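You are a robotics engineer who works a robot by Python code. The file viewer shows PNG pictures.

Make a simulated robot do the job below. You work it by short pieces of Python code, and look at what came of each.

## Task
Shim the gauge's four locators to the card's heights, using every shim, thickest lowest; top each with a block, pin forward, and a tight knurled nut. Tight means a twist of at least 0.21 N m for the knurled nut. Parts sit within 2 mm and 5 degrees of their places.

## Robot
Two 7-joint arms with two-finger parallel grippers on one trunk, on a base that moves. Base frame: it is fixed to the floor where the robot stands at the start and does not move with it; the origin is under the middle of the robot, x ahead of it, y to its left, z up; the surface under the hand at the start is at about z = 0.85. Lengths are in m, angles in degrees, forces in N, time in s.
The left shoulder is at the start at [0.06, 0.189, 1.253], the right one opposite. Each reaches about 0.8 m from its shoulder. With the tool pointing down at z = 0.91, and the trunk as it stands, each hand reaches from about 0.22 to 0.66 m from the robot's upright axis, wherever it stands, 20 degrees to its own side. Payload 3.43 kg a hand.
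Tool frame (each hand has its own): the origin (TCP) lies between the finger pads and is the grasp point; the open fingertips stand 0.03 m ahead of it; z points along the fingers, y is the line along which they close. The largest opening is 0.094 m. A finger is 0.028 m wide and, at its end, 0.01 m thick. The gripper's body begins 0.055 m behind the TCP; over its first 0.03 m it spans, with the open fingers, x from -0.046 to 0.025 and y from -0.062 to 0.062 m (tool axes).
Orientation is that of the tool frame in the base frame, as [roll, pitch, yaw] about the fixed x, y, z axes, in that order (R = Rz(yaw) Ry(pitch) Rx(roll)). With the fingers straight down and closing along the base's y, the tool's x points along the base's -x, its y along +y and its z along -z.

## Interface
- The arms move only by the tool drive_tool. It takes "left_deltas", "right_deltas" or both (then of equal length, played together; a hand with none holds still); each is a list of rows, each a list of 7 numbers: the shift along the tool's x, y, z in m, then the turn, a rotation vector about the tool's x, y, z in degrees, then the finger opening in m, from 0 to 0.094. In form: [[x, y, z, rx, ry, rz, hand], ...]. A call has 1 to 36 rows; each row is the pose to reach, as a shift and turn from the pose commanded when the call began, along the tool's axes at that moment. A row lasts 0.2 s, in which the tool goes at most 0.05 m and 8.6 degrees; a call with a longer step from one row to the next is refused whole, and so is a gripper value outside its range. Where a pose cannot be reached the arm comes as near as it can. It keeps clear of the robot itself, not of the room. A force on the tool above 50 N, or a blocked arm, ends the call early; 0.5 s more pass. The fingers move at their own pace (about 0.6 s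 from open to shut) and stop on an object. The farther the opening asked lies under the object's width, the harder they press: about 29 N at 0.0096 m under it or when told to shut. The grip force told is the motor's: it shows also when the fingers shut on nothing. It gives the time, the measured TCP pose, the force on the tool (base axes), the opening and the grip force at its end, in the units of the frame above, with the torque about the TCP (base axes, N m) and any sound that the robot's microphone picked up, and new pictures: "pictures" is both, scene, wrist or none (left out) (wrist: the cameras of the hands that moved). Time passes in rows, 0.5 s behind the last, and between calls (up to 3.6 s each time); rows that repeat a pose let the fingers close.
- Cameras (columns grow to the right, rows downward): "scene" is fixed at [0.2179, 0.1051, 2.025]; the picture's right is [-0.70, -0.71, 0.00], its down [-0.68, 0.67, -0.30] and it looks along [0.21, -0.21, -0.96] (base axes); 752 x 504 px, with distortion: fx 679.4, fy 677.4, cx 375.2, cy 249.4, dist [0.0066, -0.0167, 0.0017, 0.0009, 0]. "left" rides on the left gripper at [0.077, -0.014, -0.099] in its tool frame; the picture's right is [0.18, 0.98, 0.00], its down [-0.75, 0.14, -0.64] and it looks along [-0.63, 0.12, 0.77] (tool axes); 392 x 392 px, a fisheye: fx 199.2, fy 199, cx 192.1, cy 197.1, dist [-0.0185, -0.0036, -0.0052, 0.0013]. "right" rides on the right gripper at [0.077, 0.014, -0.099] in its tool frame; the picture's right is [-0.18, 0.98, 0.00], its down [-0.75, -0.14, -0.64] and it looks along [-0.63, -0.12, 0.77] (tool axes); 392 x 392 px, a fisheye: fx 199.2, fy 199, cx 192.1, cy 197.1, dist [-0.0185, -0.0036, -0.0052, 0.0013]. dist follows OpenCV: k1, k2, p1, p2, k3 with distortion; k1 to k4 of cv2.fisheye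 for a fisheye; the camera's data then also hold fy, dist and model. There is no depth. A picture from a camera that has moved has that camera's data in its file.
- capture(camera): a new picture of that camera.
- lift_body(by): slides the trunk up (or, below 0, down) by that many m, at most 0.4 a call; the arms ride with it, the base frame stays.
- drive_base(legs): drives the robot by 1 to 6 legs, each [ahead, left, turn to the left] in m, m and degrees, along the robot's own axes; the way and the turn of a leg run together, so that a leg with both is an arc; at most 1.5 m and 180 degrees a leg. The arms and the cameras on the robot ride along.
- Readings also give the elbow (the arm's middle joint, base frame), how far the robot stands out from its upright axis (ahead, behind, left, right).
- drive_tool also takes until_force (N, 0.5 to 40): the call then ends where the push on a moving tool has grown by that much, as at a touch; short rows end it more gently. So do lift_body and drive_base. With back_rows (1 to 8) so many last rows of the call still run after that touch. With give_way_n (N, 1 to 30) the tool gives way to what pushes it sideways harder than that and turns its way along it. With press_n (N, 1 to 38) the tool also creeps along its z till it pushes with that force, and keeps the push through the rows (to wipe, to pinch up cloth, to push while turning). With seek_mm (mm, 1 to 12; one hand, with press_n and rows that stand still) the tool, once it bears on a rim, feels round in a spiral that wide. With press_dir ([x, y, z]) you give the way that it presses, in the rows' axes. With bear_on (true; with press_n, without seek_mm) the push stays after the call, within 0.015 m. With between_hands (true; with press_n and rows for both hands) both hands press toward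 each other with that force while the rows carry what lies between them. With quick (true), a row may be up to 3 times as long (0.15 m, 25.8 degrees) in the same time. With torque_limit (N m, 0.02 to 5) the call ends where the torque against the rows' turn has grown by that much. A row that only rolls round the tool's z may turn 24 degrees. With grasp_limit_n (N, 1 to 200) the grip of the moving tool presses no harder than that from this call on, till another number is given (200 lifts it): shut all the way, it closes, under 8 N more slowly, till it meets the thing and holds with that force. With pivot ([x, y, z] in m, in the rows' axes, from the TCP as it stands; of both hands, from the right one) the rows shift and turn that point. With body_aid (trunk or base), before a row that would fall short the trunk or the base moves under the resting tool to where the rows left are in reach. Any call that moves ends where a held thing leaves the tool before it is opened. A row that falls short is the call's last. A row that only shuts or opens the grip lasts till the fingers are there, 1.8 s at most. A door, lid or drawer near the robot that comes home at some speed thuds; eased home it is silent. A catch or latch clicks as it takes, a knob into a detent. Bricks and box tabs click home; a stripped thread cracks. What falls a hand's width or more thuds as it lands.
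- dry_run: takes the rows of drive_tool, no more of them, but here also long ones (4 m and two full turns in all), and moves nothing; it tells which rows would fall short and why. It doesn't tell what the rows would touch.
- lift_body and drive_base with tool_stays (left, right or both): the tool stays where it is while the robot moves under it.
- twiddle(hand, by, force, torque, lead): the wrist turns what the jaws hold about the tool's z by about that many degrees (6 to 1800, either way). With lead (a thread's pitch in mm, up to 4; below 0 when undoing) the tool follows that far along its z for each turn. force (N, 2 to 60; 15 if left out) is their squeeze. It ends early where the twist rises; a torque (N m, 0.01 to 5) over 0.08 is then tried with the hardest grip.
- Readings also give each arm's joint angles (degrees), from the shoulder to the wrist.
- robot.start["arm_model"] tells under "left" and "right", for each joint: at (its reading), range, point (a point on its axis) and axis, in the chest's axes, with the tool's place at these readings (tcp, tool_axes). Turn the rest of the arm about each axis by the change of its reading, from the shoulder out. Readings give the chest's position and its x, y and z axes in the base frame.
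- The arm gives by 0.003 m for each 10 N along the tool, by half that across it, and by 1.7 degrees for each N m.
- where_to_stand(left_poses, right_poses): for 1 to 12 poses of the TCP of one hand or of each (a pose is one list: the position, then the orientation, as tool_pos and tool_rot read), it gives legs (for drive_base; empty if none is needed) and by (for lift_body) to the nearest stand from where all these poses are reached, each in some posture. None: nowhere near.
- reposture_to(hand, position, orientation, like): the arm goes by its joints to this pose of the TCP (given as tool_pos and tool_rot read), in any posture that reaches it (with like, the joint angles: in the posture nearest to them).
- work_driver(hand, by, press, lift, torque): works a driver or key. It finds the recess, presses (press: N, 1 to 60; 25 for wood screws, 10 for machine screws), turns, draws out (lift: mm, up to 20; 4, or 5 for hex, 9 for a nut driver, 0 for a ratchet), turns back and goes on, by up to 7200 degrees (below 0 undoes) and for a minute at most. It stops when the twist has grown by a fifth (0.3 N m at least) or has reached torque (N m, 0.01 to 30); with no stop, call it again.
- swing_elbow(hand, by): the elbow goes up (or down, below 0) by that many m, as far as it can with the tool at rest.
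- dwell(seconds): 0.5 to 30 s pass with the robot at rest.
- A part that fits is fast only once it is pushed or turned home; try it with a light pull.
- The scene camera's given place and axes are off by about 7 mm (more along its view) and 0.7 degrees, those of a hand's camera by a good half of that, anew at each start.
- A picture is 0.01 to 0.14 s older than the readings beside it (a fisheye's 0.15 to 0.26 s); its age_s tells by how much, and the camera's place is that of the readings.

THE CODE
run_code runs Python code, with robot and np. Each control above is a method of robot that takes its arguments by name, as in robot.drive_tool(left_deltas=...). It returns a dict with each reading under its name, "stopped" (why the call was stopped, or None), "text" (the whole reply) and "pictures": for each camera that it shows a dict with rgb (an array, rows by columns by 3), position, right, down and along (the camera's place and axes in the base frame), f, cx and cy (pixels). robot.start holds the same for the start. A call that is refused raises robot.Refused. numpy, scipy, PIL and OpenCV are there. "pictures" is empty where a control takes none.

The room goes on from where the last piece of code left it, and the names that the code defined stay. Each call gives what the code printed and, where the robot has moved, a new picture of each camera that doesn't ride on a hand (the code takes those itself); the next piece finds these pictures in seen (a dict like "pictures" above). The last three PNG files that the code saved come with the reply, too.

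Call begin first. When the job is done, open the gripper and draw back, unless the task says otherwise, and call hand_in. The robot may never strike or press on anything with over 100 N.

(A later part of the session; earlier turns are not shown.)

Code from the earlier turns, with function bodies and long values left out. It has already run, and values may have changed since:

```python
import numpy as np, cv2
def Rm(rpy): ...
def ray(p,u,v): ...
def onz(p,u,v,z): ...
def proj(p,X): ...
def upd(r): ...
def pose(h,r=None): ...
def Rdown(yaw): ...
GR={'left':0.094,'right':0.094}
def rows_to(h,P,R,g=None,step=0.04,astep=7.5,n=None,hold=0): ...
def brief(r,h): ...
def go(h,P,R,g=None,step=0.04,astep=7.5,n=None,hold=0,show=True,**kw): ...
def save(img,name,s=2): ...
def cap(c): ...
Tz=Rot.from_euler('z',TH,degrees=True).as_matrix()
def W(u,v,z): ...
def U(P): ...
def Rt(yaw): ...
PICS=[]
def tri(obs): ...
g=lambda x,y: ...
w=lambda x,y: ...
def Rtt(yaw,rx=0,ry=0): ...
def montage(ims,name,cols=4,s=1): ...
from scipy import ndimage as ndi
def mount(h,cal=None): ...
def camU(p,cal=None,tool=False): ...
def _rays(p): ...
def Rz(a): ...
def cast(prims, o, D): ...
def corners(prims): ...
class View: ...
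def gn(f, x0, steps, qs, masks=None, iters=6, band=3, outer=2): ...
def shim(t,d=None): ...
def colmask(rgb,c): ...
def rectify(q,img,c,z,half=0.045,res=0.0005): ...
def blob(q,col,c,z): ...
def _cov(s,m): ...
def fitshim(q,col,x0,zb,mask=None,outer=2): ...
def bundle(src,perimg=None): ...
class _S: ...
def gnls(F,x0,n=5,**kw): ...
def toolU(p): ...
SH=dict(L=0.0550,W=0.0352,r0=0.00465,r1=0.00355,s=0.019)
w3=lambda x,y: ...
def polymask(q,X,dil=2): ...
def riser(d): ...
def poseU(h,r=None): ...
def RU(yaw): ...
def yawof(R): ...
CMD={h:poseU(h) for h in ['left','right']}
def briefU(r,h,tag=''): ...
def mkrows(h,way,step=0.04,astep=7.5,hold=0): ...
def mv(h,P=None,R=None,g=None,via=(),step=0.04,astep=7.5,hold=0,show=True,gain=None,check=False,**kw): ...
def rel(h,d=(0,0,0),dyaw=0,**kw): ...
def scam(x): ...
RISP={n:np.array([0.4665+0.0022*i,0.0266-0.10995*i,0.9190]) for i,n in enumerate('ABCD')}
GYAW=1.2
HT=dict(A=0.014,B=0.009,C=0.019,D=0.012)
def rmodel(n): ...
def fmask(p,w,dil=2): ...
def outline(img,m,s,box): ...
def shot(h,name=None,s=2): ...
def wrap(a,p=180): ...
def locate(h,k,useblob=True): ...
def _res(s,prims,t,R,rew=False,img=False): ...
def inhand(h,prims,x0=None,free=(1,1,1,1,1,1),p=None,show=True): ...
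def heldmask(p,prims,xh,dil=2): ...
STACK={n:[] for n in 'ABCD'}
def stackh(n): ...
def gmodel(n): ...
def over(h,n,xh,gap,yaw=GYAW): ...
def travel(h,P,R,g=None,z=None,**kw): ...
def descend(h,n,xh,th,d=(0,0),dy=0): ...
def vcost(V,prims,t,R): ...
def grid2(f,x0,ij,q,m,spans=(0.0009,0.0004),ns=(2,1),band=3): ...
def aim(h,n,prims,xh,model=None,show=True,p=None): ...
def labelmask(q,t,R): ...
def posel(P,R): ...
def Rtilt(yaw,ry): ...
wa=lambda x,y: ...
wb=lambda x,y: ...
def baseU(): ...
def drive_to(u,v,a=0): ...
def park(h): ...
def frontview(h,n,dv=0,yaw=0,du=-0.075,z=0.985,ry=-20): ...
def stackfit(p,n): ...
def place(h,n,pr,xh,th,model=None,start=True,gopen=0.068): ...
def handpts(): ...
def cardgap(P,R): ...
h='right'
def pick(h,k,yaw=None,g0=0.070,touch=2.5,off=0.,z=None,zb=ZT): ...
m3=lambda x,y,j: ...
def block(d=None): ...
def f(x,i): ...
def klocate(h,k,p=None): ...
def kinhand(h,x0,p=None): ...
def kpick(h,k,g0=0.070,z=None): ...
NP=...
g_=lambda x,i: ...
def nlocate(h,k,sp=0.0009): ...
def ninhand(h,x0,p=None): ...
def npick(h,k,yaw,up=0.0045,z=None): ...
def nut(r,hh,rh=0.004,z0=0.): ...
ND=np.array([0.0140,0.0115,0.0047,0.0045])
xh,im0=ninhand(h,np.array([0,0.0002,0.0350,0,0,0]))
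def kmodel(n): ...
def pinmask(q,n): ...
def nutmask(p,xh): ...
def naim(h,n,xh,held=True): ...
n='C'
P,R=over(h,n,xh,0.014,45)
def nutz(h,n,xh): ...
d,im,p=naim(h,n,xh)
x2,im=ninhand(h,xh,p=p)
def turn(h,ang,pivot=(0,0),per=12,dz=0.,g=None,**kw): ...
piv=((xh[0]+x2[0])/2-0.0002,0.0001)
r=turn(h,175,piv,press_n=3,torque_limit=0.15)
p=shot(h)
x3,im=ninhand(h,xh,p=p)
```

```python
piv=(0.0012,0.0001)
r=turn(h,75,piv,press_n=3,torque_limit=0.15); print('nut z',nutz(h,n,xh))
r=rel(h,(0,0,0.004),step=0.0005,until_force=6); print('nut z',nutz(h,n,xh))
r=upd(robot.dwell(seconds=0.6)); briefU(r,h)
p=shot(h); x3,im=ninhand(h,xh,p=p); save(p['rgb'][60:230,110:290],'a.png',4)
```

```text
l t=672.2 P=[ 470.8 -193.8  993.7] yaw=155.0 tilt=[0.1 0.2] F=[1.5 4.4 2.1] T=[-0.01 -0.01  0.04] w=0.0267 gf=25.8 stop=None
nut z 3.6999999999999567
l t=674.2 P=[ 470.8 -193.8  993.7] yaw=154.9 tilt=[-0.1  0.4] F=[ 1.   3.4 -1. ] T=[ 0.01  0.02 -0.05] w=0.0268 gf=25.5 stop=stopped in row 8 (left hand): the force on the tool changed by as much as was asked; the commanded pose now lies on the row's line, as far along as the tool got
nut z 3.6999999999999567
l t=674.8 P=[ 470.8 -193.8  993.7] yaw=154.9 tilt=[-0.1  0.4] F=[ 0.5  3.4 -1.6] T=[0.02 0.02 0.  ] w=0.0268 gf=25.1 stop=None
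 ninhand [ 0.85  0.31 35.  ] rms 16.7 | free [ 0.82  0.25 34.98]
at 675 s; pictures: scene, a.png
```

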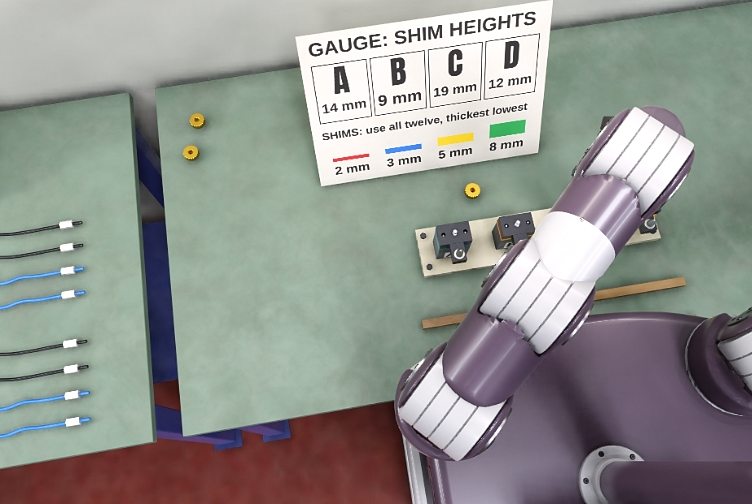

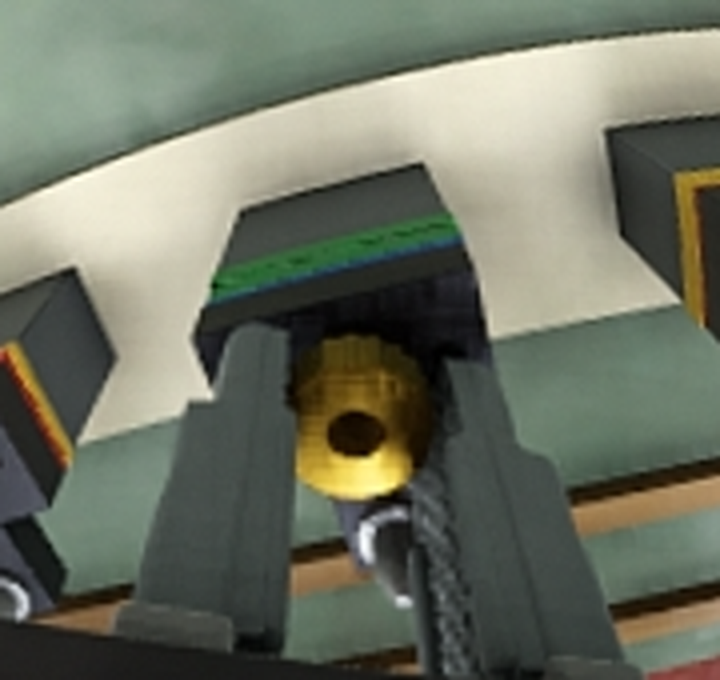

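```python
def roll(h,yaw_to,yaw_from,g=None):
    # pure roll about the tool's z, through the given (unwrapped) yaws
    ang=yaw_from-yaw_to
    while abs(ang)>1e-6:
        a=float(np.clip(ang,-170,170)); N=int(np.ceil(abs(a)/20)); g=GR[h] if g is None else g
        r=upd(robot.drive_tool(**{h+'_deltas':[[0.,0.,0.,0.,0.,a*i/N,g] for i in range(1,N+1)]})); GR[h]=g; assert not r['stopped'],r['stopped']
        CMD[h]=(CMD[h][0],CMD[h][1]@Rz(a)); ang-=a
    return r
def nutoff(h,n,gap):
    p=shot(h); q=camU(p); m=fmask(p,p['w'],1); zb=RISP[n][2]+HT[n]+0.016+gap
    f=lambda x,i:(nut(*ND),np.array([x[0],x[1],zb]),np.eye(3))
    x,V=grid2(f,RISP[n][:2],(0,1),q,m)
    t,R=toolU(p); d=np.array([x[0],x[1],zb])-t; d=d-R[:,2]*d[2]/R[2,2]
    print(f' nutoff {n}: off={(d[:2]*1e3).round(2)} dev={((x-RISP[n][:2])*1e3).round(2)} rms={V.rms:.1f}')
    return d,V.res(*f(x,0),img=True)
def regrip_pose(h,n,gap,yaw=46):
    zg=RISP[n][2]+HT[n]+0.016+0.030+0.006
    mv(h,[*RISP[n][:2],zg+0.014],RU(yaw),g=0.040,step=0.01,hold=1,show=False)
    d,im=nutoff(h,n,gap); assert np.linalg.norm(d[:2])<0.004
    r=rel(h,(d[0]*.8,d[1]*.8,zg+0.005-poseU(h)[0][2]),step=0.003,until_force=4,hold=1,show=False); assert not r['stopped']
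    d,im=nutoff(h,n,gap)
    r=rel(h,(d[0]*.8,d[1]*.8,-0.005),step=0.003,until_force=4,hold=1); assert not r['stopped']
    d,im=nutoff(h,n,gap); return im
def stroke(h,ang=92,grip=9):
    r=mv(h,g=0.0,hold=0,show=False,grasp_limit_n=grip)
    if r[h+'_gripper_width']>0.031: r=mv(h,hold=3,show=False)
    w=r[h+'_gripper_width']; y0=yawof(poseU(h)[1]); keep=CMD[h]
    r=turn(h,ang,per=11.5,dz=0.0003,torque_limit=0.11); y1=yawof(poseU(h)[1])
    return r,wrap(y0-y1,360),keep
def unstroke(h,yaw=46):
    mv(h,g=0.035,show=False); y=yawof(poseU(h)[1]); 
    a=y-yaw; N=int(np.ceil(abs(a)/16))
    r=upd(robot.drive_tool(**{h+'_deltas':[[0.,0.,-0.0002*i/N,0.,0.,float(a*i/N),0.035] for i in range(1,N+1)]},torque_limit=0.15)); CMD[h]=poseU(h)
    assert not r['stopped'],r['stopped']
mv(h,g=0.036,hold=1); rel(h,(0,0,0.035),step=0.015,show=False)
roll(h,46,-205)
im=regrip_pose(h,n,0.0035); save(im,'m.png',5)
r,a,_=stroke(h); print(a)
```

```text
l t=675.6 P=[ 470.8 -194.4  993.9] yaw=155.0 tilt=[-0.1 -0. ] F=[-0.  -0.1 -0.1] T=[ 0.01 -0.05 -0.02] w=0.0358 gf=0.1 stop=None
 nutoff C: off=[ 0.73 -1.25] dev=[-1.49 -2.44] rms=17.6
 nutoff C: off=[0.51 0.76] dev=[-0.13  0.61] rms=14.4
l t=683.2 P=[ 470.2 -194.3  991.6] yaw=46.1 tilt=[-0.1  0.3] F=[-0.5 -0.7  0.3] T=[-0.01  0.02  0.01] w=0.0402 gf=0.1 stop=None
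 nutoff C: off=[-0.48  0.22] dev=[-1.2   0.12] rms=15.5
l t=686.6 P=[ 470.4 -193.9  991.3] yaw=-46.1 tilt=[-0.4 -0.1] F=[-0.6  2.  -0.7] T=[ 0.05 -0.01  0.07] w=0.0274 gf=8.2 stop=None
92.20000000000005
at 687 s; pictures: scene, m.png
```

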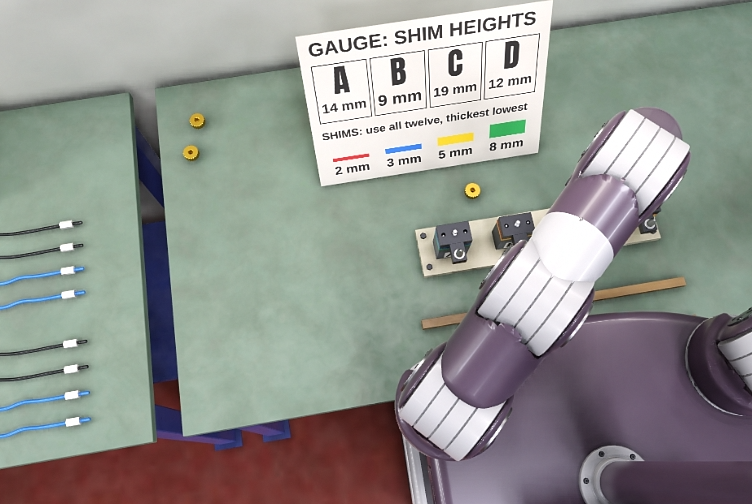

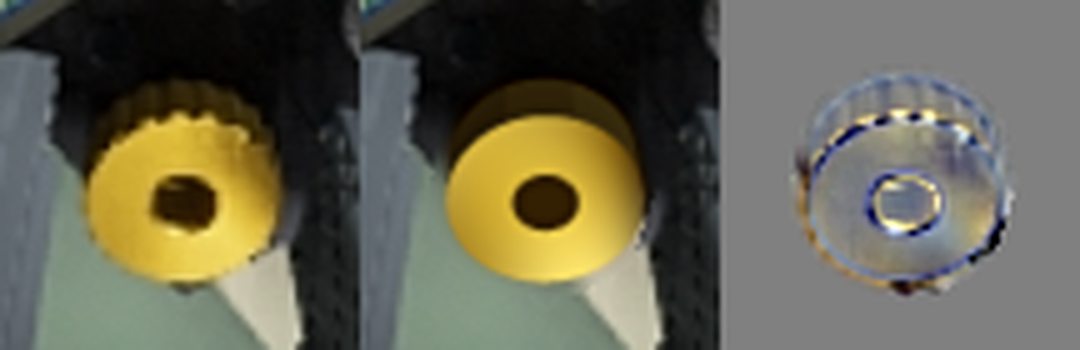

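```python
def rundown(h,n,maxn=12):
    tot=0
    for i in range(maxn):
        unstroke(h)
        r,a,_=stroke(h); tot+=a
        Tq=r[h+'_torque'][2]; Fz=r[h+'_ft_force']
        if r['stopped'] or Tq>0.12 or np.linalg.norm(Fz)>8: break
    print('turned',tot); return r
r=rundown(h,n,12)
r=upd(robot.dwell(seconds=1.0)); briefU(r,h)
p=shot(h); save(p['rgb'][60:230,110:290],'a.png',4)
```

```text
l t=691.8 P=[ 469.9 -193.2  991.4] yaw=-46.1 tilt=[-0.2 -0.1] F=[1.9 3.1 0.3] T=[ 0.02 -0.05  0.  ] w=0.0272 gf=8.0 stop=None
l t=697.2 P=[ 470.3 -193.7  991.6] yaw=-46.5 tilt=[-0.2  0.1] F=[ 1.6  2.5 -0.4] T=[ 0.07 -0.12  0.03] w=0.0275 gf=8.1 stop=None
l t=703.1 P=[ 470.3 -192.7  991.4] yaw=-46.3 tilt=[-0.1 -0.4] F=[-0.4 -0.2  1.9] T=[ 0.01  0.02 -0.02] w=0.0266 gf=7.7 stop=None
l t=708.3 P=[ 471.3 -194.   990.3] yaw=-45.8 tilt=[-0.2 -0.2] F=[ 1.1 -1.7  0.1] T=[0.   0.01 0.02] w=0.0276 gf=7.8 stop=None
l t=713.5 P=[ 470.7 -193.1  990.9] yaw=-46.1 tilt=[-0.2 -0.2] F=[ 3.1 -0.9 -0.2] T=[-0.03 -0.05  0.06] w=0.0263 gf=8.2 stop=None
l t=718.9 P=[ 470.7 -192.6  988.7] yaw=-46.1 tilt=[-0.2 -0.2] F=[1.  0.3 0.1] T=[-0.01  0.03  0.01] w=0.0278 gf=8.8 stop=None
l t=724.5 P=[ 470.2 -193.9  990.8] yaw=-46.1 tilt=[-0.4 -0.2] F=[ 0.1 -0.3  0.4] T=[0.   0.   0.03] w=0.0265 gf=6.8 stop=None
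l t=729.4 P=[ 470.3 -193.6  990.7] yaw=-45.5 tilt=[ 0.1 -0.2] F=[ 1.  -0.2  3.5] T=[ 0.   -0.04  0.06] w=0.0276 gf=7.9 stop=None
l t=734.6 P=[ 470.1 -193.7  991.4] yaw=-46.2 tilt=[-0.3 -0.3] F=[ 1.4  0.5 -0.1] T=[-0.03 -0.05  0.  ] w=0.0266 gf=7.7 stop=None
l t=739.8 P=[ 471.  -192.3  990.6] yaw=-46.3 tilt=[-0.1 -0.3] F=[ 2.8  0.6 -0.4] T=[-0.05 -0.06  0.05] w=0.028 gf=7.7 stop=None
l t=745.1 P=[ 470.2 -194.   991.2] yaw=-46.3 tilt=[-0.1  0. ] F=[ 3.3 -0.5  0.2] T=[-0.01 -0.06  0.06] w=0.0264 gf=7.3 stop=None
l t=750.3 P=[ 470.3 -192.7  990. ] yaw=-45.5 tilt=[-0.4 -0.2] F=[-0.1  1.5  2.6] T=[ 0.02 -0.03  0.08] w=0.0273 gf=8.0 stop=None
turned 1106.1
l t=751.3 P=[ 470.3 -192.7  990. ] yaw=-45.5 tilt=[-0.4 -0.2] F=[0.1 0.6 1.8] T=[ 0.02  0.04 -0.03] w=0.0272 gf=7.9 stop=None
at 751 s; pictures: scene, a.png
```

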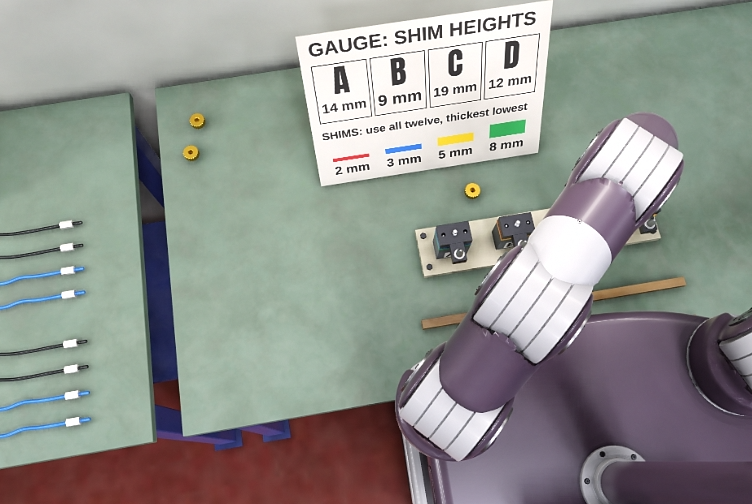

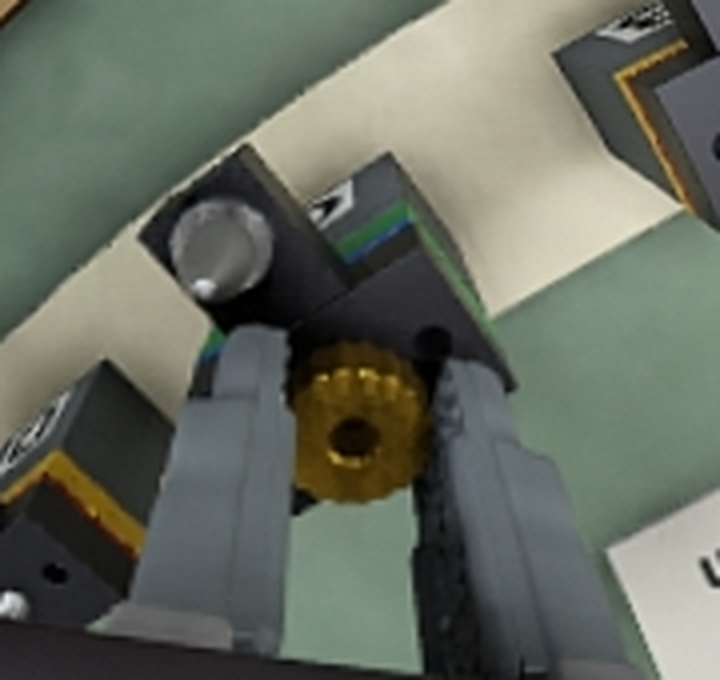

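```python
def tq(h,s=1.5):
    r=upd(robot.dwell(seconds=s)); print('   dwell F',(Tz.T@np.array(r[h+'_ft_force'])).round(1),'T',r[h+'_torque']); return r
unstroke(h)
d,im=nutoff(h,n,0.0005); save(im,'m.png',5)
r=mv(h,g=0.0,hold=3,grasp_limit_n=200); tq(h)
r=turn(h,90,per=3,dz=0.0003,torque_limit=0.15); r=tq(h); print(r['text'])
```

```text
nutoff C: off=[ 0.22 -0.34] dev=[-0.52  0.5 ] rms=15.4
l t=754.6 P=[ 470.6 -193.1  990.1] yaw=46.1 tilt=[-0.  0.] F=[ 4.2 -1.5 -0.4] T=[ 0.02  0.04 -0.02] w=0.0262 gf=29.0 stop=None
   dwell F [ 3.5 -0.3  0.2] T [0.05, 0.07, -0.05]
l t=760.1 P=[ 470.6 -193.1  990.1] yaw=15.6 tilt=[-0.1 -0.1] F=[ 0.9  1.1 -0.3] T=[-0.07 -0.04 -0.09] w=0.0258 gf=29.3 stop=stopped in row 11 (left hand): the torque grew by the amount asked; the commanded pose is now the measured one
   dwell F [ 0.6 -1.5 -0.2] T [-0.07, 0.01, -0.02]
time_s: 761.6
left_tool_pos: [0.2687, -0.4319, 0.9901]
left_tool_rot: [180.0, -0.1, 160.2]
left_ft_force: [-0.4, -1.6, -0.2]
left_mean force: [-0.06, -0.35, -0.11]
left_torque: [-0.07, 0.01, -0.02]
left_gripper_width: 0.0258
left_grasp_force: 29.2
left_joint angles: [-45.7, 41.2, 29.1, 79.8, 0.4, 29.9, 61.5]
left_elbow: [0.2469, -0.2663, 1.4138]
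right_tool_pos: [-0.087, -0.6201, 1.0973]
right_tool_rot: [-180.0, -0.1, 103.9]
right_ft_force: [0.6, -0.8, -0.5]
right_mean force: [0.0, -0.01, -0.01]
right_torque: [0.02, -0.04, 0.0]
right_gripper_width: 0.0682
right_grasp_force: 0.1
right_joint angles: [67.1, 3.0, 42.6, 103.3, 0.0, 31.2, -26.9]
right_elbow: [-0.049, -0.4547, 1.5161]
trunk travel left (down, up): [-0.845, 0.145]
robot x, y, heading: [0.0462, -0.1219, -36.0]
stands out: [0.416, 0.261, 0.279, 0.534]
chest position: [0.0469, -0.1253, 1.2727]
chest axes: [[0.8096, -0.587, -0.0008], [0.587, 0.8096, 0.0019], [-0.0004, -0.002, 1.0]]
at 762 s; pictures: scene, m.png
```

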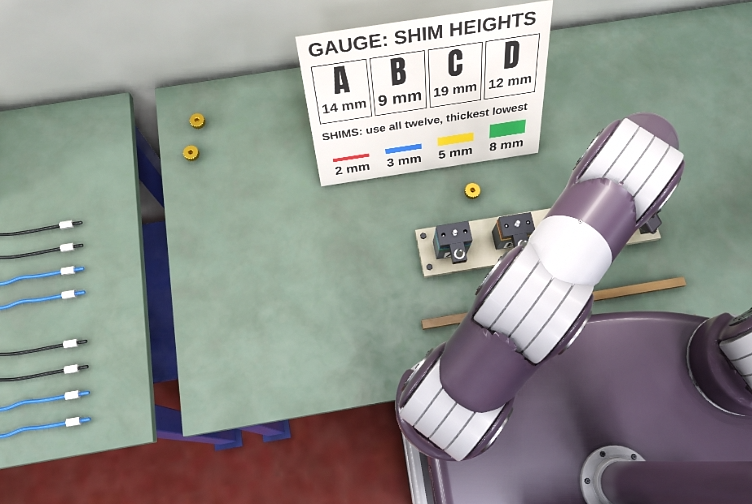

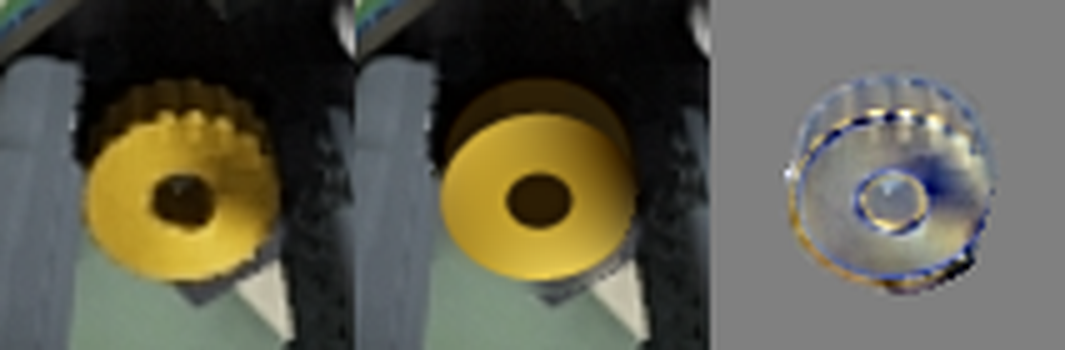

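```python
def tread(h,k=4):
    T=[]
    for i in range(k):
        r=upd(robot.dwell(seconds=0.5)); T.append(r[h+'_torque'][2])
    return np.mean(T),T
def creep(h,target=0.30,step=2.,maxn=15):
    for i in range(maxn):
        r=upd(robot.drive_tool(**{h+'_deltas':[[0.,0.,0.,0.,0.,step/2,GR[h]],[0.,0.,0.,0.,0.,step,GR[h]]]})); T0=r[h+'_torque'][2]
        m,T=tread(h,3); CMD[h]=poseU(h)
        print(f"  yaw {yawof(poseU(h)[1]):.1f} T0 {T0} T {m:.3f} {T} w {r[h+'_gripper_width']} F {r[h+'_ft_force']}",r['stopped'],[l for l in r['text'].split('\n') if 'sound' in l.lower() or 'heard' in l.lower()])
        if m>target or r['stopped']: break
    return m
m=creep(h,0.25,2.,12)
```

```text
yaw 14.4 T0 0.16 T 0.077 [0.14, 0.04, 0.05] w 0.0258 F [-0.5, -0.5, -0.3] None []
  yaw 12.3 T0 0.15 T 0.067 [0.06, 0.07, 0.07] w 0.0258 F [-0.9, 0.3, 0.1] None []
  yaw 10.4 T0 0.17 T 0.047 [0.04, 0.07, 0.03] w 0.0258 F [-0.7, -0.1, 0.8] None []
  yaw 8.3 T0 0.16 T 0.080 [0.14, 0.05, 0.05] w 0.0258 F [-0.6, 0.2, 0.4] None []
  yaw 6.4 T0 0.15 T 0.080 [0.13, 0.06, 0.05] w 0.0258 F [-0.1, -0.3, 0.3] None []
  yaw 4.3 T0 0.25 T 0.100 [0.08, 0.11, 0.11] w 0.0258 F [1.9, -1.5, -0.3] None []
  yaw 2.4 T0 0.22 T 0.093 [0.08, 0.11, 0.09] w 0.0258 F [1.3, -1.7, 0.0] None []
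  yaw 0.4 T0 0.22 T 0.100 [0.13, 0.07, 0.1] w 0.0258 F [0.6, -1.1, 0.5] None []
  yaw -1.7 T0 0.23 T 0.093 [0.1, 0.08, 0.1] w 0.0258 F [-1.4, -0.3, -0.1] None []
  yaw -3.6 T0 0.21 T 0.110 [0.13, 0.11, 0.09] w 0.0258 F [-0.7, -0.8, -0.1] None []
  yaw -5.5 T0 0.25 T 0.110 [0.13, 0.1, 0.1] w 0.0258 F [-0.4, -0.7, -0.2] None []
  yaw -7.6 T0 0.26 T 0.097 [0.1, 0.1, 0.09] w 0.0258 F [0.4, -0.7, 0.3] None []
at 787 s; pictures: scene
```

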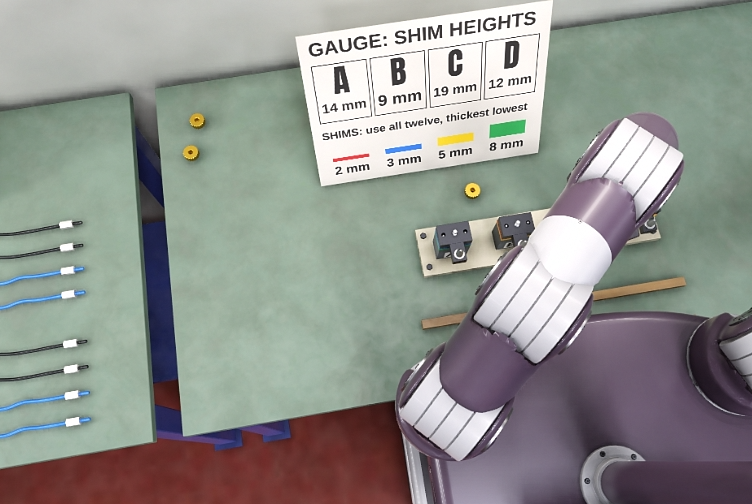

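```python
def creep(h,target=0.33,step=3.,ymin=-47,maxn=40):
    Ts=[]; out=[]
    for i in range(maxn):
        if yawof(poseU(h)[1])-step<ymin: break
        r=upd(robot.drive_tool(**{h+'_deltas':[[0.,0.,0.,0.,0.,step/2,GR[h]],[0.,0.,0.,0.,0.,step,GR[h]]]})); Ts.append(r[h+'_torque'][2]); CMD[h]=poseU(h)
        out.append(f"{yawof(poseU(h)[1]):.0f}:{Ts[-1]}")
        snd=[l for l in r['text'].split('\n') if any(w in l.lower() for w in ('sound','heard','crack','click'))]
        if snd: print(snd); break
        if (len(Ts)>1 and np.mean(Ts[-2:])>=target) or Ts[-1]>target+0.08 or r['stopped']: break
    print(' creep',' '.join(out),'w',r[h+'_gripper_width'],'F',r[h+'_ft_force'],r['stopped']); return Ts
p1=shot(h)
Ts=creep(h,0.33,2.5,maxn=12)
p2=shot(h); montage([p['rgb'][135:195,170:230] for p in (p1,p2)],'m.png',2,10)
```

```text
creep -10:0.26 -12:0.21 -15:0.26 -18:0.23 -20:0.23 -22:0.19 -25:0.26 -27:0.26 -30:0.3 -32:0.26 -35:0.27 -37:0.29 w 0.0258 F [-0.6, -0.1, 0.5] None
at 794 s; pictures: scene, m.png
```

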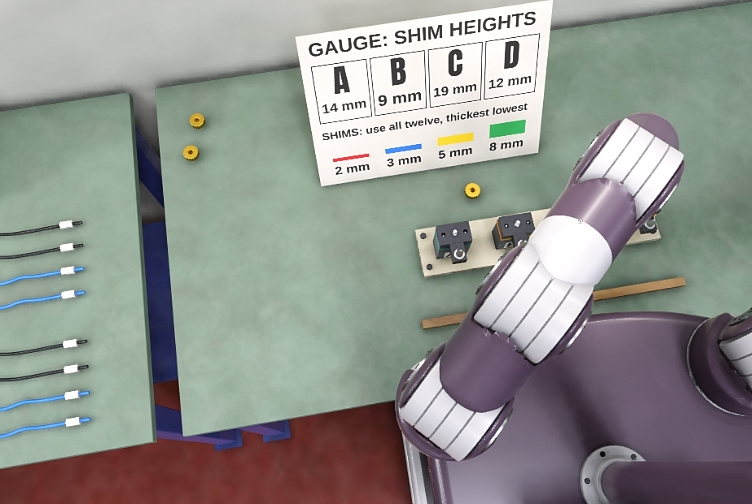

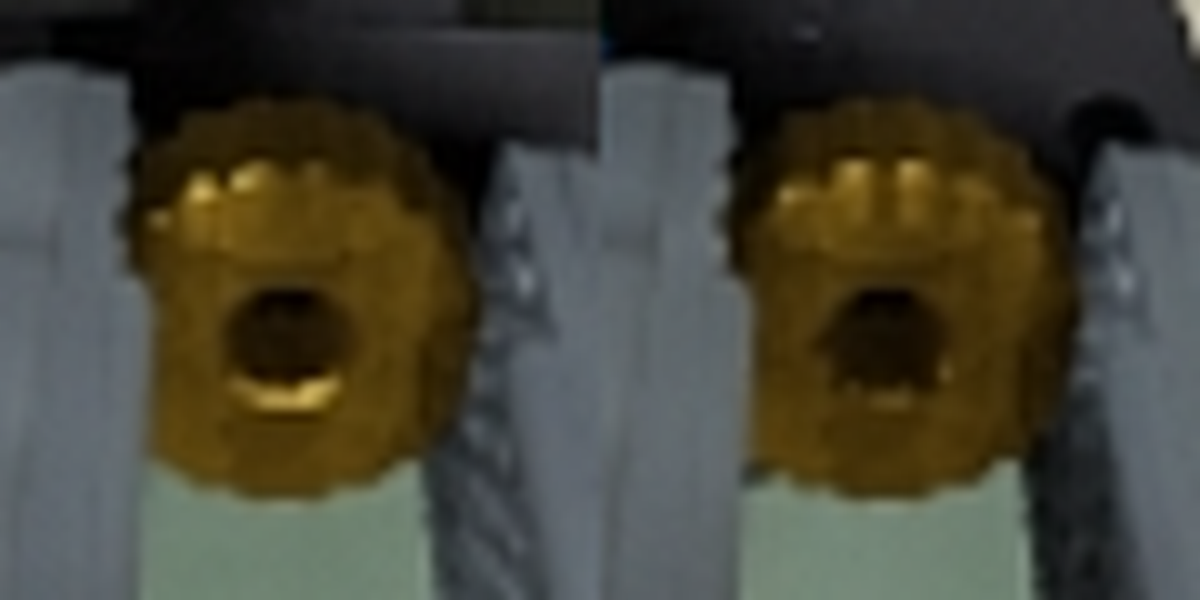

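```python
unstroke(h)
r=mv(h,g=0.0,hold=3,grasp_limit_n=200)
Ts=creep(h,0.35,3.)
```

```text
l t=797.5 P=[ 471.3 -194.2  992.2] yaw=45.9 tilt=[-0.2 -0.1] F=[ 0.9 -0.2  2.1] T=[-0.04 -0.07 -0.03] w=0.0269 gf=29.1 stop=None
 creep 43:0.09 40:0.02 37:0.16 34:0.28 31:0.32 28:0.28 26:0.36 22:0.35 w 0.026 F [0.1, -0.5, 3.1] None
at 803 s; pictures: scene
```

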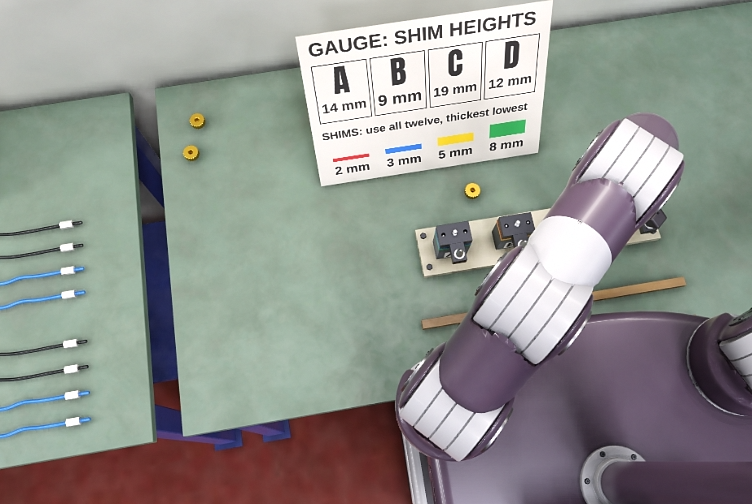

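```python
tread(h,2)
mv(h,g=0.038,hold=1); rel(h,(0,0,0.05),step=0.015,hold=1)
p=shot(h); save(p['rgb'][50:230,110:290],'placed.png',4)
DONE={'C':0.355}
travel(h,(0.50,0.15,1.06),RU(0),show=False,z=1.05)
drive_to(0.155,0.175)
for k in ['n2','n1']:
    for ry in (0,-10,-15,-20):
        c=NP[k]; R=Rtilt(9,ry); rows=mkrows(h,[((0.65,0.45,1.0),R,0.048),((c[0],c[1],0.93),R,0.048),((c[0],c[1],0.875),R,0.048)])
        print(k,ry,robot.dry_run(left_deltas=rows)['text'][:230])
```

```text
l t=804.8 P=[ 471.3 -193.8  990.8] yaw=21.6 tilt=[-0.1 -0.2] F=[-0.2  0.6 -0.4] T=[-0.03  0.    0.01] w=0.0379 gf=0.0 stop=None
l t=806.0 P=[ 470.9 -193.4 1041. ] yaw=21.6 tilt=[-0.1 -0.2] F=[ 0.5  0.3 -0.5] T=[-0.01 -0.01 -0.02] w=0.0379 gf=0.0 stop=None
base [0.154 0.173 0.2  ] None [0.44, 0.258, 0.27, 0.533]
n2 0 every row is in reach
n2 -10 every row is in reach
n2 -15 every row is in reach
n2 -20 every row is in reach
n1 0 left hand would fall short: row 9, 10, 11 (row 9: joint 6 at its end (1 is at the shoulder); short by 0.026 m and 0.0 degrees; no clear posture reaches the last pose from here; it does with the base 0.1 m ahead and 0.0 to the left
n1 -10 every row is in reach
n1 -15 every row is in reach
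n1 -20 every row is in reach
at 811 s; pictures: scene, placed.png
```

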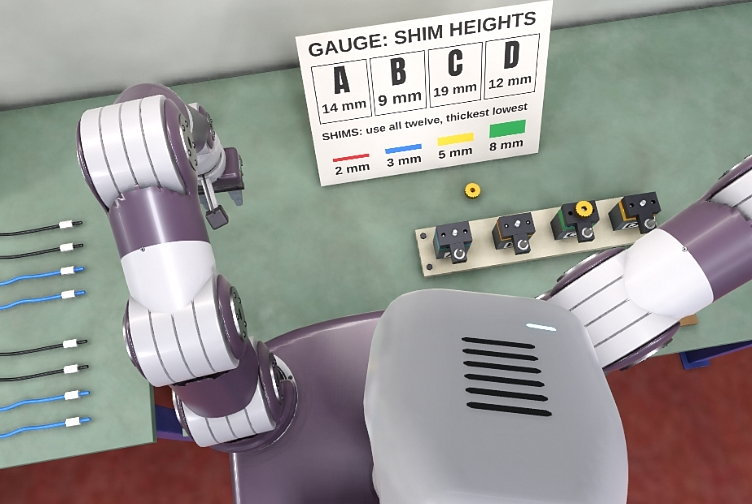

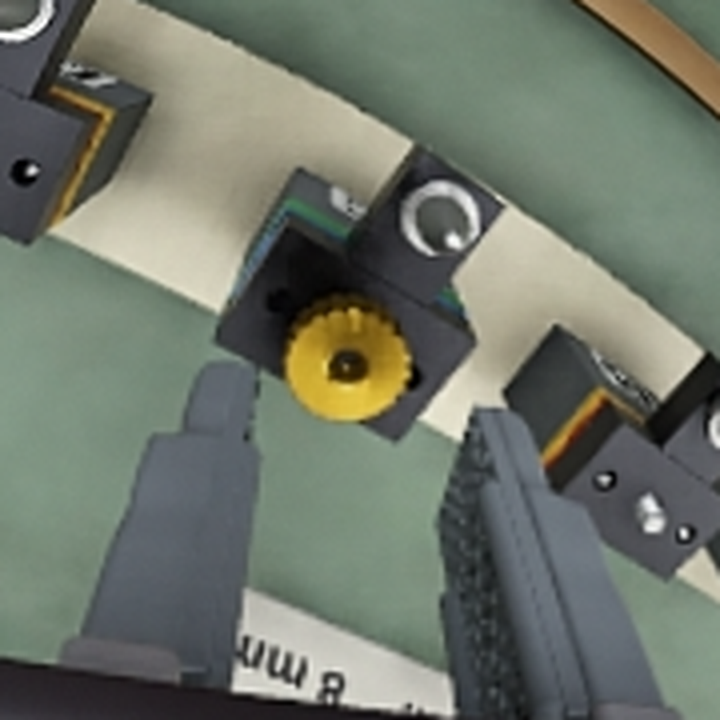

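```python
k='n1'; R=Rtilt(9,-12); c=NP[k]
tipP=lambda c,z: np.array([c[0],c[1],z])-R[:,2]*0.03
mv(h,tipP(c,0.905),R,g=0.05,via=[((0.68,0.45,1.0),R)],hold=2,check=True)
d,im=nlocate(h,k,0.0015); c=NP[k]
r=mv(h,tipP(c,0.872),R,step=0.005,hold=1,until_force=4); assert not r['stopped']
d,im=nlocate(h,k); c=NP[k]; t,Rr=poseU(h); e=tipP(c,0.8565)-t; print(e)
r=rel(h,e,step=0.003,hold=1,until_force=4); assert not r['stopped']
r=mv(h,g=0.016,hold=3); assert 0.025<r[h+'_gripper_width']<0.03
r=rel(h,(0,0,0.035),step=0.01,hold=1); p1=shot(h)
r=mv(h,tipP((0.60,0.38),0.89),R,step=0.03,hold=1,check=True); assert 0.025<r[h+'_gripper_width']<0.03
r=rel(h,(0,0,-0.04),step=0.002,until_force=2.5); assert r['stopped']
mv(h,g=0.048,hold=1); rel(h,(0,0,0.06),step=0.02,hold=1)
NP[k]=np.array([0.60,0.38]); d,im2=nlocate(h,k,0.0015)
montage([p1['rgb'][60:260,100:300],PICS[-1]['rgb'][60:260,100:300]],'m.png',2,3)
```

```text
l t=813.7 P=[788.5 460.  933.8] yaw=8.9 tilt=[11.8  1.9] F=[ 0.   0.1 -0.5] T=[-0.02 -0.03 -0.01] w=0.0502 gf=0.1 stop=None
 locate n1: [0.7925 0.4637] off=[-13.27   1.1 ] rms=13.2
l t=815.7 P=[786.3 460.3 901.8] yaw=8.9 tilt=[11.8  1.9] F=[-0.6  0.2  0.4] T=[ 0.01 -0.   -0.03] w=0.0502 gf=0.1 stop=None
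 locate n1: [0.7924 0.4625] off=[-4.85  0.02] rms=9.7
[-6.07371089e-05  1.15924930e-03 -1.59555720e-02]
l t=817.3 P=[787.5 463.1 885. ] yaw=8.9 tilt=[11.8  1.9] F=[0.8 0.2 0.1] T=[0.02 0.03 0.  ] w=0.0502 gf=0.1 stop=None
l t=818.5 P=[787.6 462.9 885.1] yaw=8.9 tilt=[11.7  1.9] F=[-0.3 -0.7 -0.2] T=[0.02 0.01 0.01] w=0.0263 gf=28.9 stop=None
l t=819.9 P=[786.4 462.6 919.5] yaw=8.9 tilt=[11.7  1.9] F=[-0.1  0.8 -0.7] T=[-0.    0.02  0.  ] w=0.0263 gf=29.2 stop=None
l t=822.3 P=[592.9 378.  918.8] yaw=8.9 tilt=[11.7  1.9] F=[ 0.5  0.1 -0.4] T=[0.02 0.03 0.02] w=0.0263 gf=29.1 stop=None
l t=826.6 P=[593.8 377.5 884.3] yaw=8.9 tilt=[11.7  1.9] F=[ 0.7  0.2 -1.2] T=[ 0.03 -0.03  0.  ] w=0.0262 gf=29.2 stop=stopped in row 19 (left hand): the force on the tool changed by as much as was asked; the commanded pose now lies on the row's line, as far along as the tool got
l t=827.4 P=[593.9 378.2 884.7] yaw=8.8 tilt=[11.7  2. ] F=[-1.   0.6  0.5] T=[-0.01  0.02  0.03] w=0.048 gf=0.0 stop=None
l t=828.5 P=[592.7 377.4 945.2] yaw=8.8 tilt=[11.7  2. ] F=[-0.7  0.6 -0.4] T=[0.02 0.02 0.01] w=0.048 gf=0.0 stop=None
 locate n1: [0.5981 0.3793] off=[-14.64  -2.08] rms=12.0
at 829 s; pictures: scene, m.png
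```

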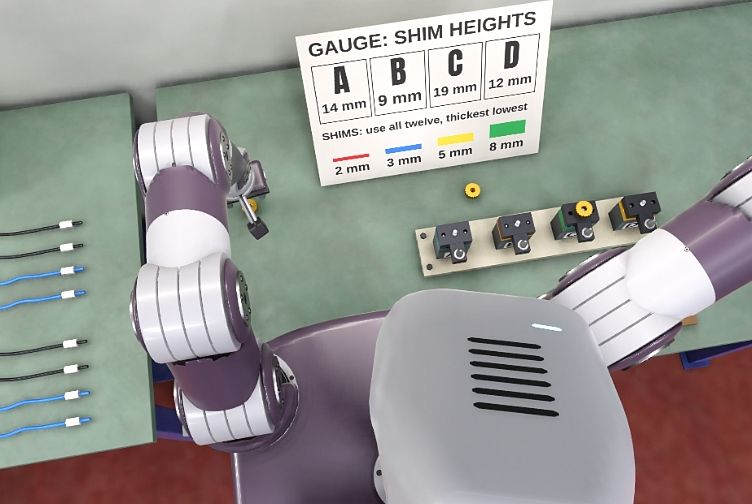

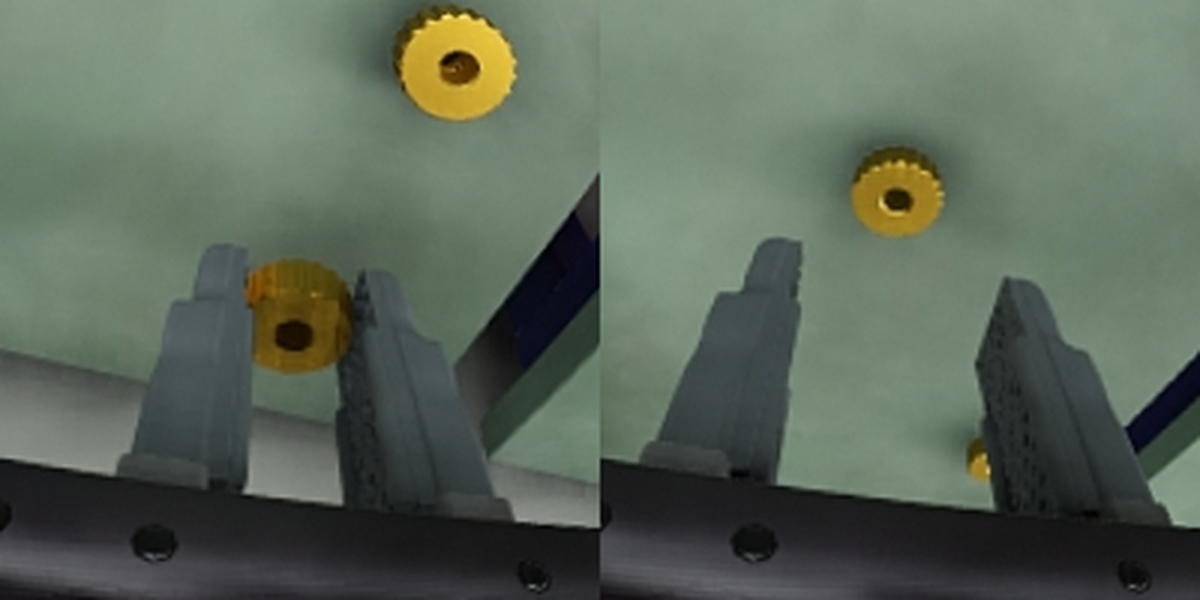

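```python
def nstart(h,n,xh,yaw=45,sweep=250):
    P,R=over(h,n,xh,0.014,yaw)
    travel(h,P+[0,0,0.015],R,show=False); mv(h,P,R,step=0.01,hold=1,show=False)
    for dz in (0.005,0.005):
        d,im,p=naim(h,n,xh); assert np.linalg.norm(d[:2])<0.006
        rel(h,(d[0]*.9,d[1]*.9,-dz),step=0.003,hold=1,show=False)
    for tr in range(4):
        d,im,p=naim(h,n,xh); assert np.linalg.norm(d[:2])<0.004
        if np.linalg.norm(d[:2])>0.0012 or tr: rel(h,(d[0]*.9,d[1]*.9,0),hold=1,show=False); d=d*0
        r=rel(h,(d[0]*.7,d[1]*.7,-(nutz(h,n,xh)-1)/1e3),step=0.001,until_force=3,hold=1); z=nutz(h,n,xh); print(' nut bottom over block %.1f'%z)
        if z<6.3: break
    save(im,'aim.png',4)
    assert 2.5<z<6.3 and r['stopped']
    x2,im=ninhand(h,xh); piv=((xh[0]+x2[0])/2-0.0002,0.0001)
    r=turn(h,sweep*0.6,piv,press_n=3,torque_limit=0.2); assert not r['stopped']
    r=turn(h,sweep*0.4,piv,press_n=3,torque_limit=0.2); assert not r['stopped']; z1=nutz(h,n,xh)
    r=rel(h,(0,0,0.0045),step=0.0005,until_force=6); z2=nutz(h,n,xh); print(' nut z %.1f, after pull %.1f'%(z1,z2))
    p=shot(h); save(p['rgb'][60:230,110:290],'a.png',4)
    return bool(r['stopped']) and z2-z1<2
xh=npick(h,'n2',10,z=0.96); xh[2]=0.0348
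travel(h,(0.56,0.33,1.05),RU(30),show=False,z=1.05)
n='A'; ok=nstart(h,n,xh); print(ok)
```

```text
l t=830.7 P=[727.9 477.9 931.2] yaw=10.2 tilt=[-0.  -0.3] F=[-0.1  0.9 -0.8] T=[ 0.02  0.   -0.01] w=0.048 gf=0.1 stop=None
 locate n2: [0.7259 0.4797] off=[-2.01  2.04] rms=12.5
 locate n2: [0.7243 0.48  ] off=[-0.78 -1.34] rms=11.7
l t=836.2 P=[725.4 479.8 879.6] yaw=10.2 tilt=[-0.1 -0.2] F=[-0.5  0.   0.8] T=[-0.    0.02  0.01] w=0.048 gf=0.1 stop=stopped in row 13 (left hand): the force on the tool changed by as much as was asked; the commanded pose now lies on the row's line, as far along as the tool got
l t=837.1 P=[725.5 480.3 885.3] yaw=10.2 tilt=[-0.  -0.3] F=[-0.9  0.4  0.3] T=[ 0.03 -0.01  0.02] w=0.048 gf=0.1 stop=None
 locate n2: [0.7269 0.4799] off=[ 1.77 -0.14] rms=13.1
 locate n2: [0.7267 0.479 ] off=[ 0.51 -0.43] rms=11.4
l t=838.8 P=[726.5 480.  885. ] yaw=10.2 tilt=[-0.2 -0.2] F=[0.1 0.4 1. ] T=[ 0.02 -0.01 -0.02] w=0.0266 gf=24.7 stop=None
l t=840.0 P=[726.5 479.7 925.8] yaw=10.2 tilt=[-0.2 -0.2] F=[-0.5 -0.4 -0.1] T=[-0.02 -0.03  0.01] w=0.0266 gf=24.6 stop=None
 ninhand [ 1.39  0.38 34.5 ] rms 19.8 | free [ 0.27  0.62 36.14]
 naim A: d=[ -0.13  -0.63 -15.08] riser dev=[-1.21 -0.05] tilt=[-0.19 -0.07] rms=9.1
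 naim A: d=[-0.55  0.93 -9.2 ] riser dev=[-1.33 -0.02] tilt=[-0.2  -0.14] rms=7.1
 naim A: d=[ 0.35  0.19 -4.21] riser dev=[-1.1  0.5] tilt=[-0.21 -0.17] rms=7.2
l t=849.1 P=[466.   26.1 990.3] yaw=44.8 tilt=[-0.  -0.1] F=[-0.5 -0.1  0.4] T=[ 0.   -0.04  0.03] w=0.0261 gf=23.8 stop=stopped in row 11 (left hand): the force on the tool changed by as much as was asked; the commanded pose now lies on the row's line, as far along as the tool got
 nut bottom over block 5.5
 ninhand [ 0.72  0.85 34.8 ] rms 16.8 | free [ 0.48  0.92 35.17]
l t=852.2 P=[466.   25.  989.8] yaw=-105.2 tilt=[0.1 0.2] F=[3.1 3.  2.5] T=[-0.03 -0.06  0.01] w=0.0261 gf=23.2 stop=None
l t=854.5 P=[465.3  26.7 989.7] yaw=154.6 tilt=[ 0.2 -0.1] F=[2.8 0.9 3.3] T=[-0.04 -0.    0.02] w=0.0261 gf=22.7 stop=None
l t=856.2 P=[465.3  26.7 989.7] yaw=154.5 tilt=[ 0.1 -0.2] F=[ 3.   0.7 -0.5] T=[-0.05 -0.05  0.03] w=0.0261 gf=23.1 stop=stopped in row 6 (left hand): the force on the tool changed by as much as was asked; the commanded pose now lies on the row's line, as far along as the tool got
 nut z 4.9, after pull 4.9
True
at 856 s; pictures: scene, pick.png, aim.png, a.png
```

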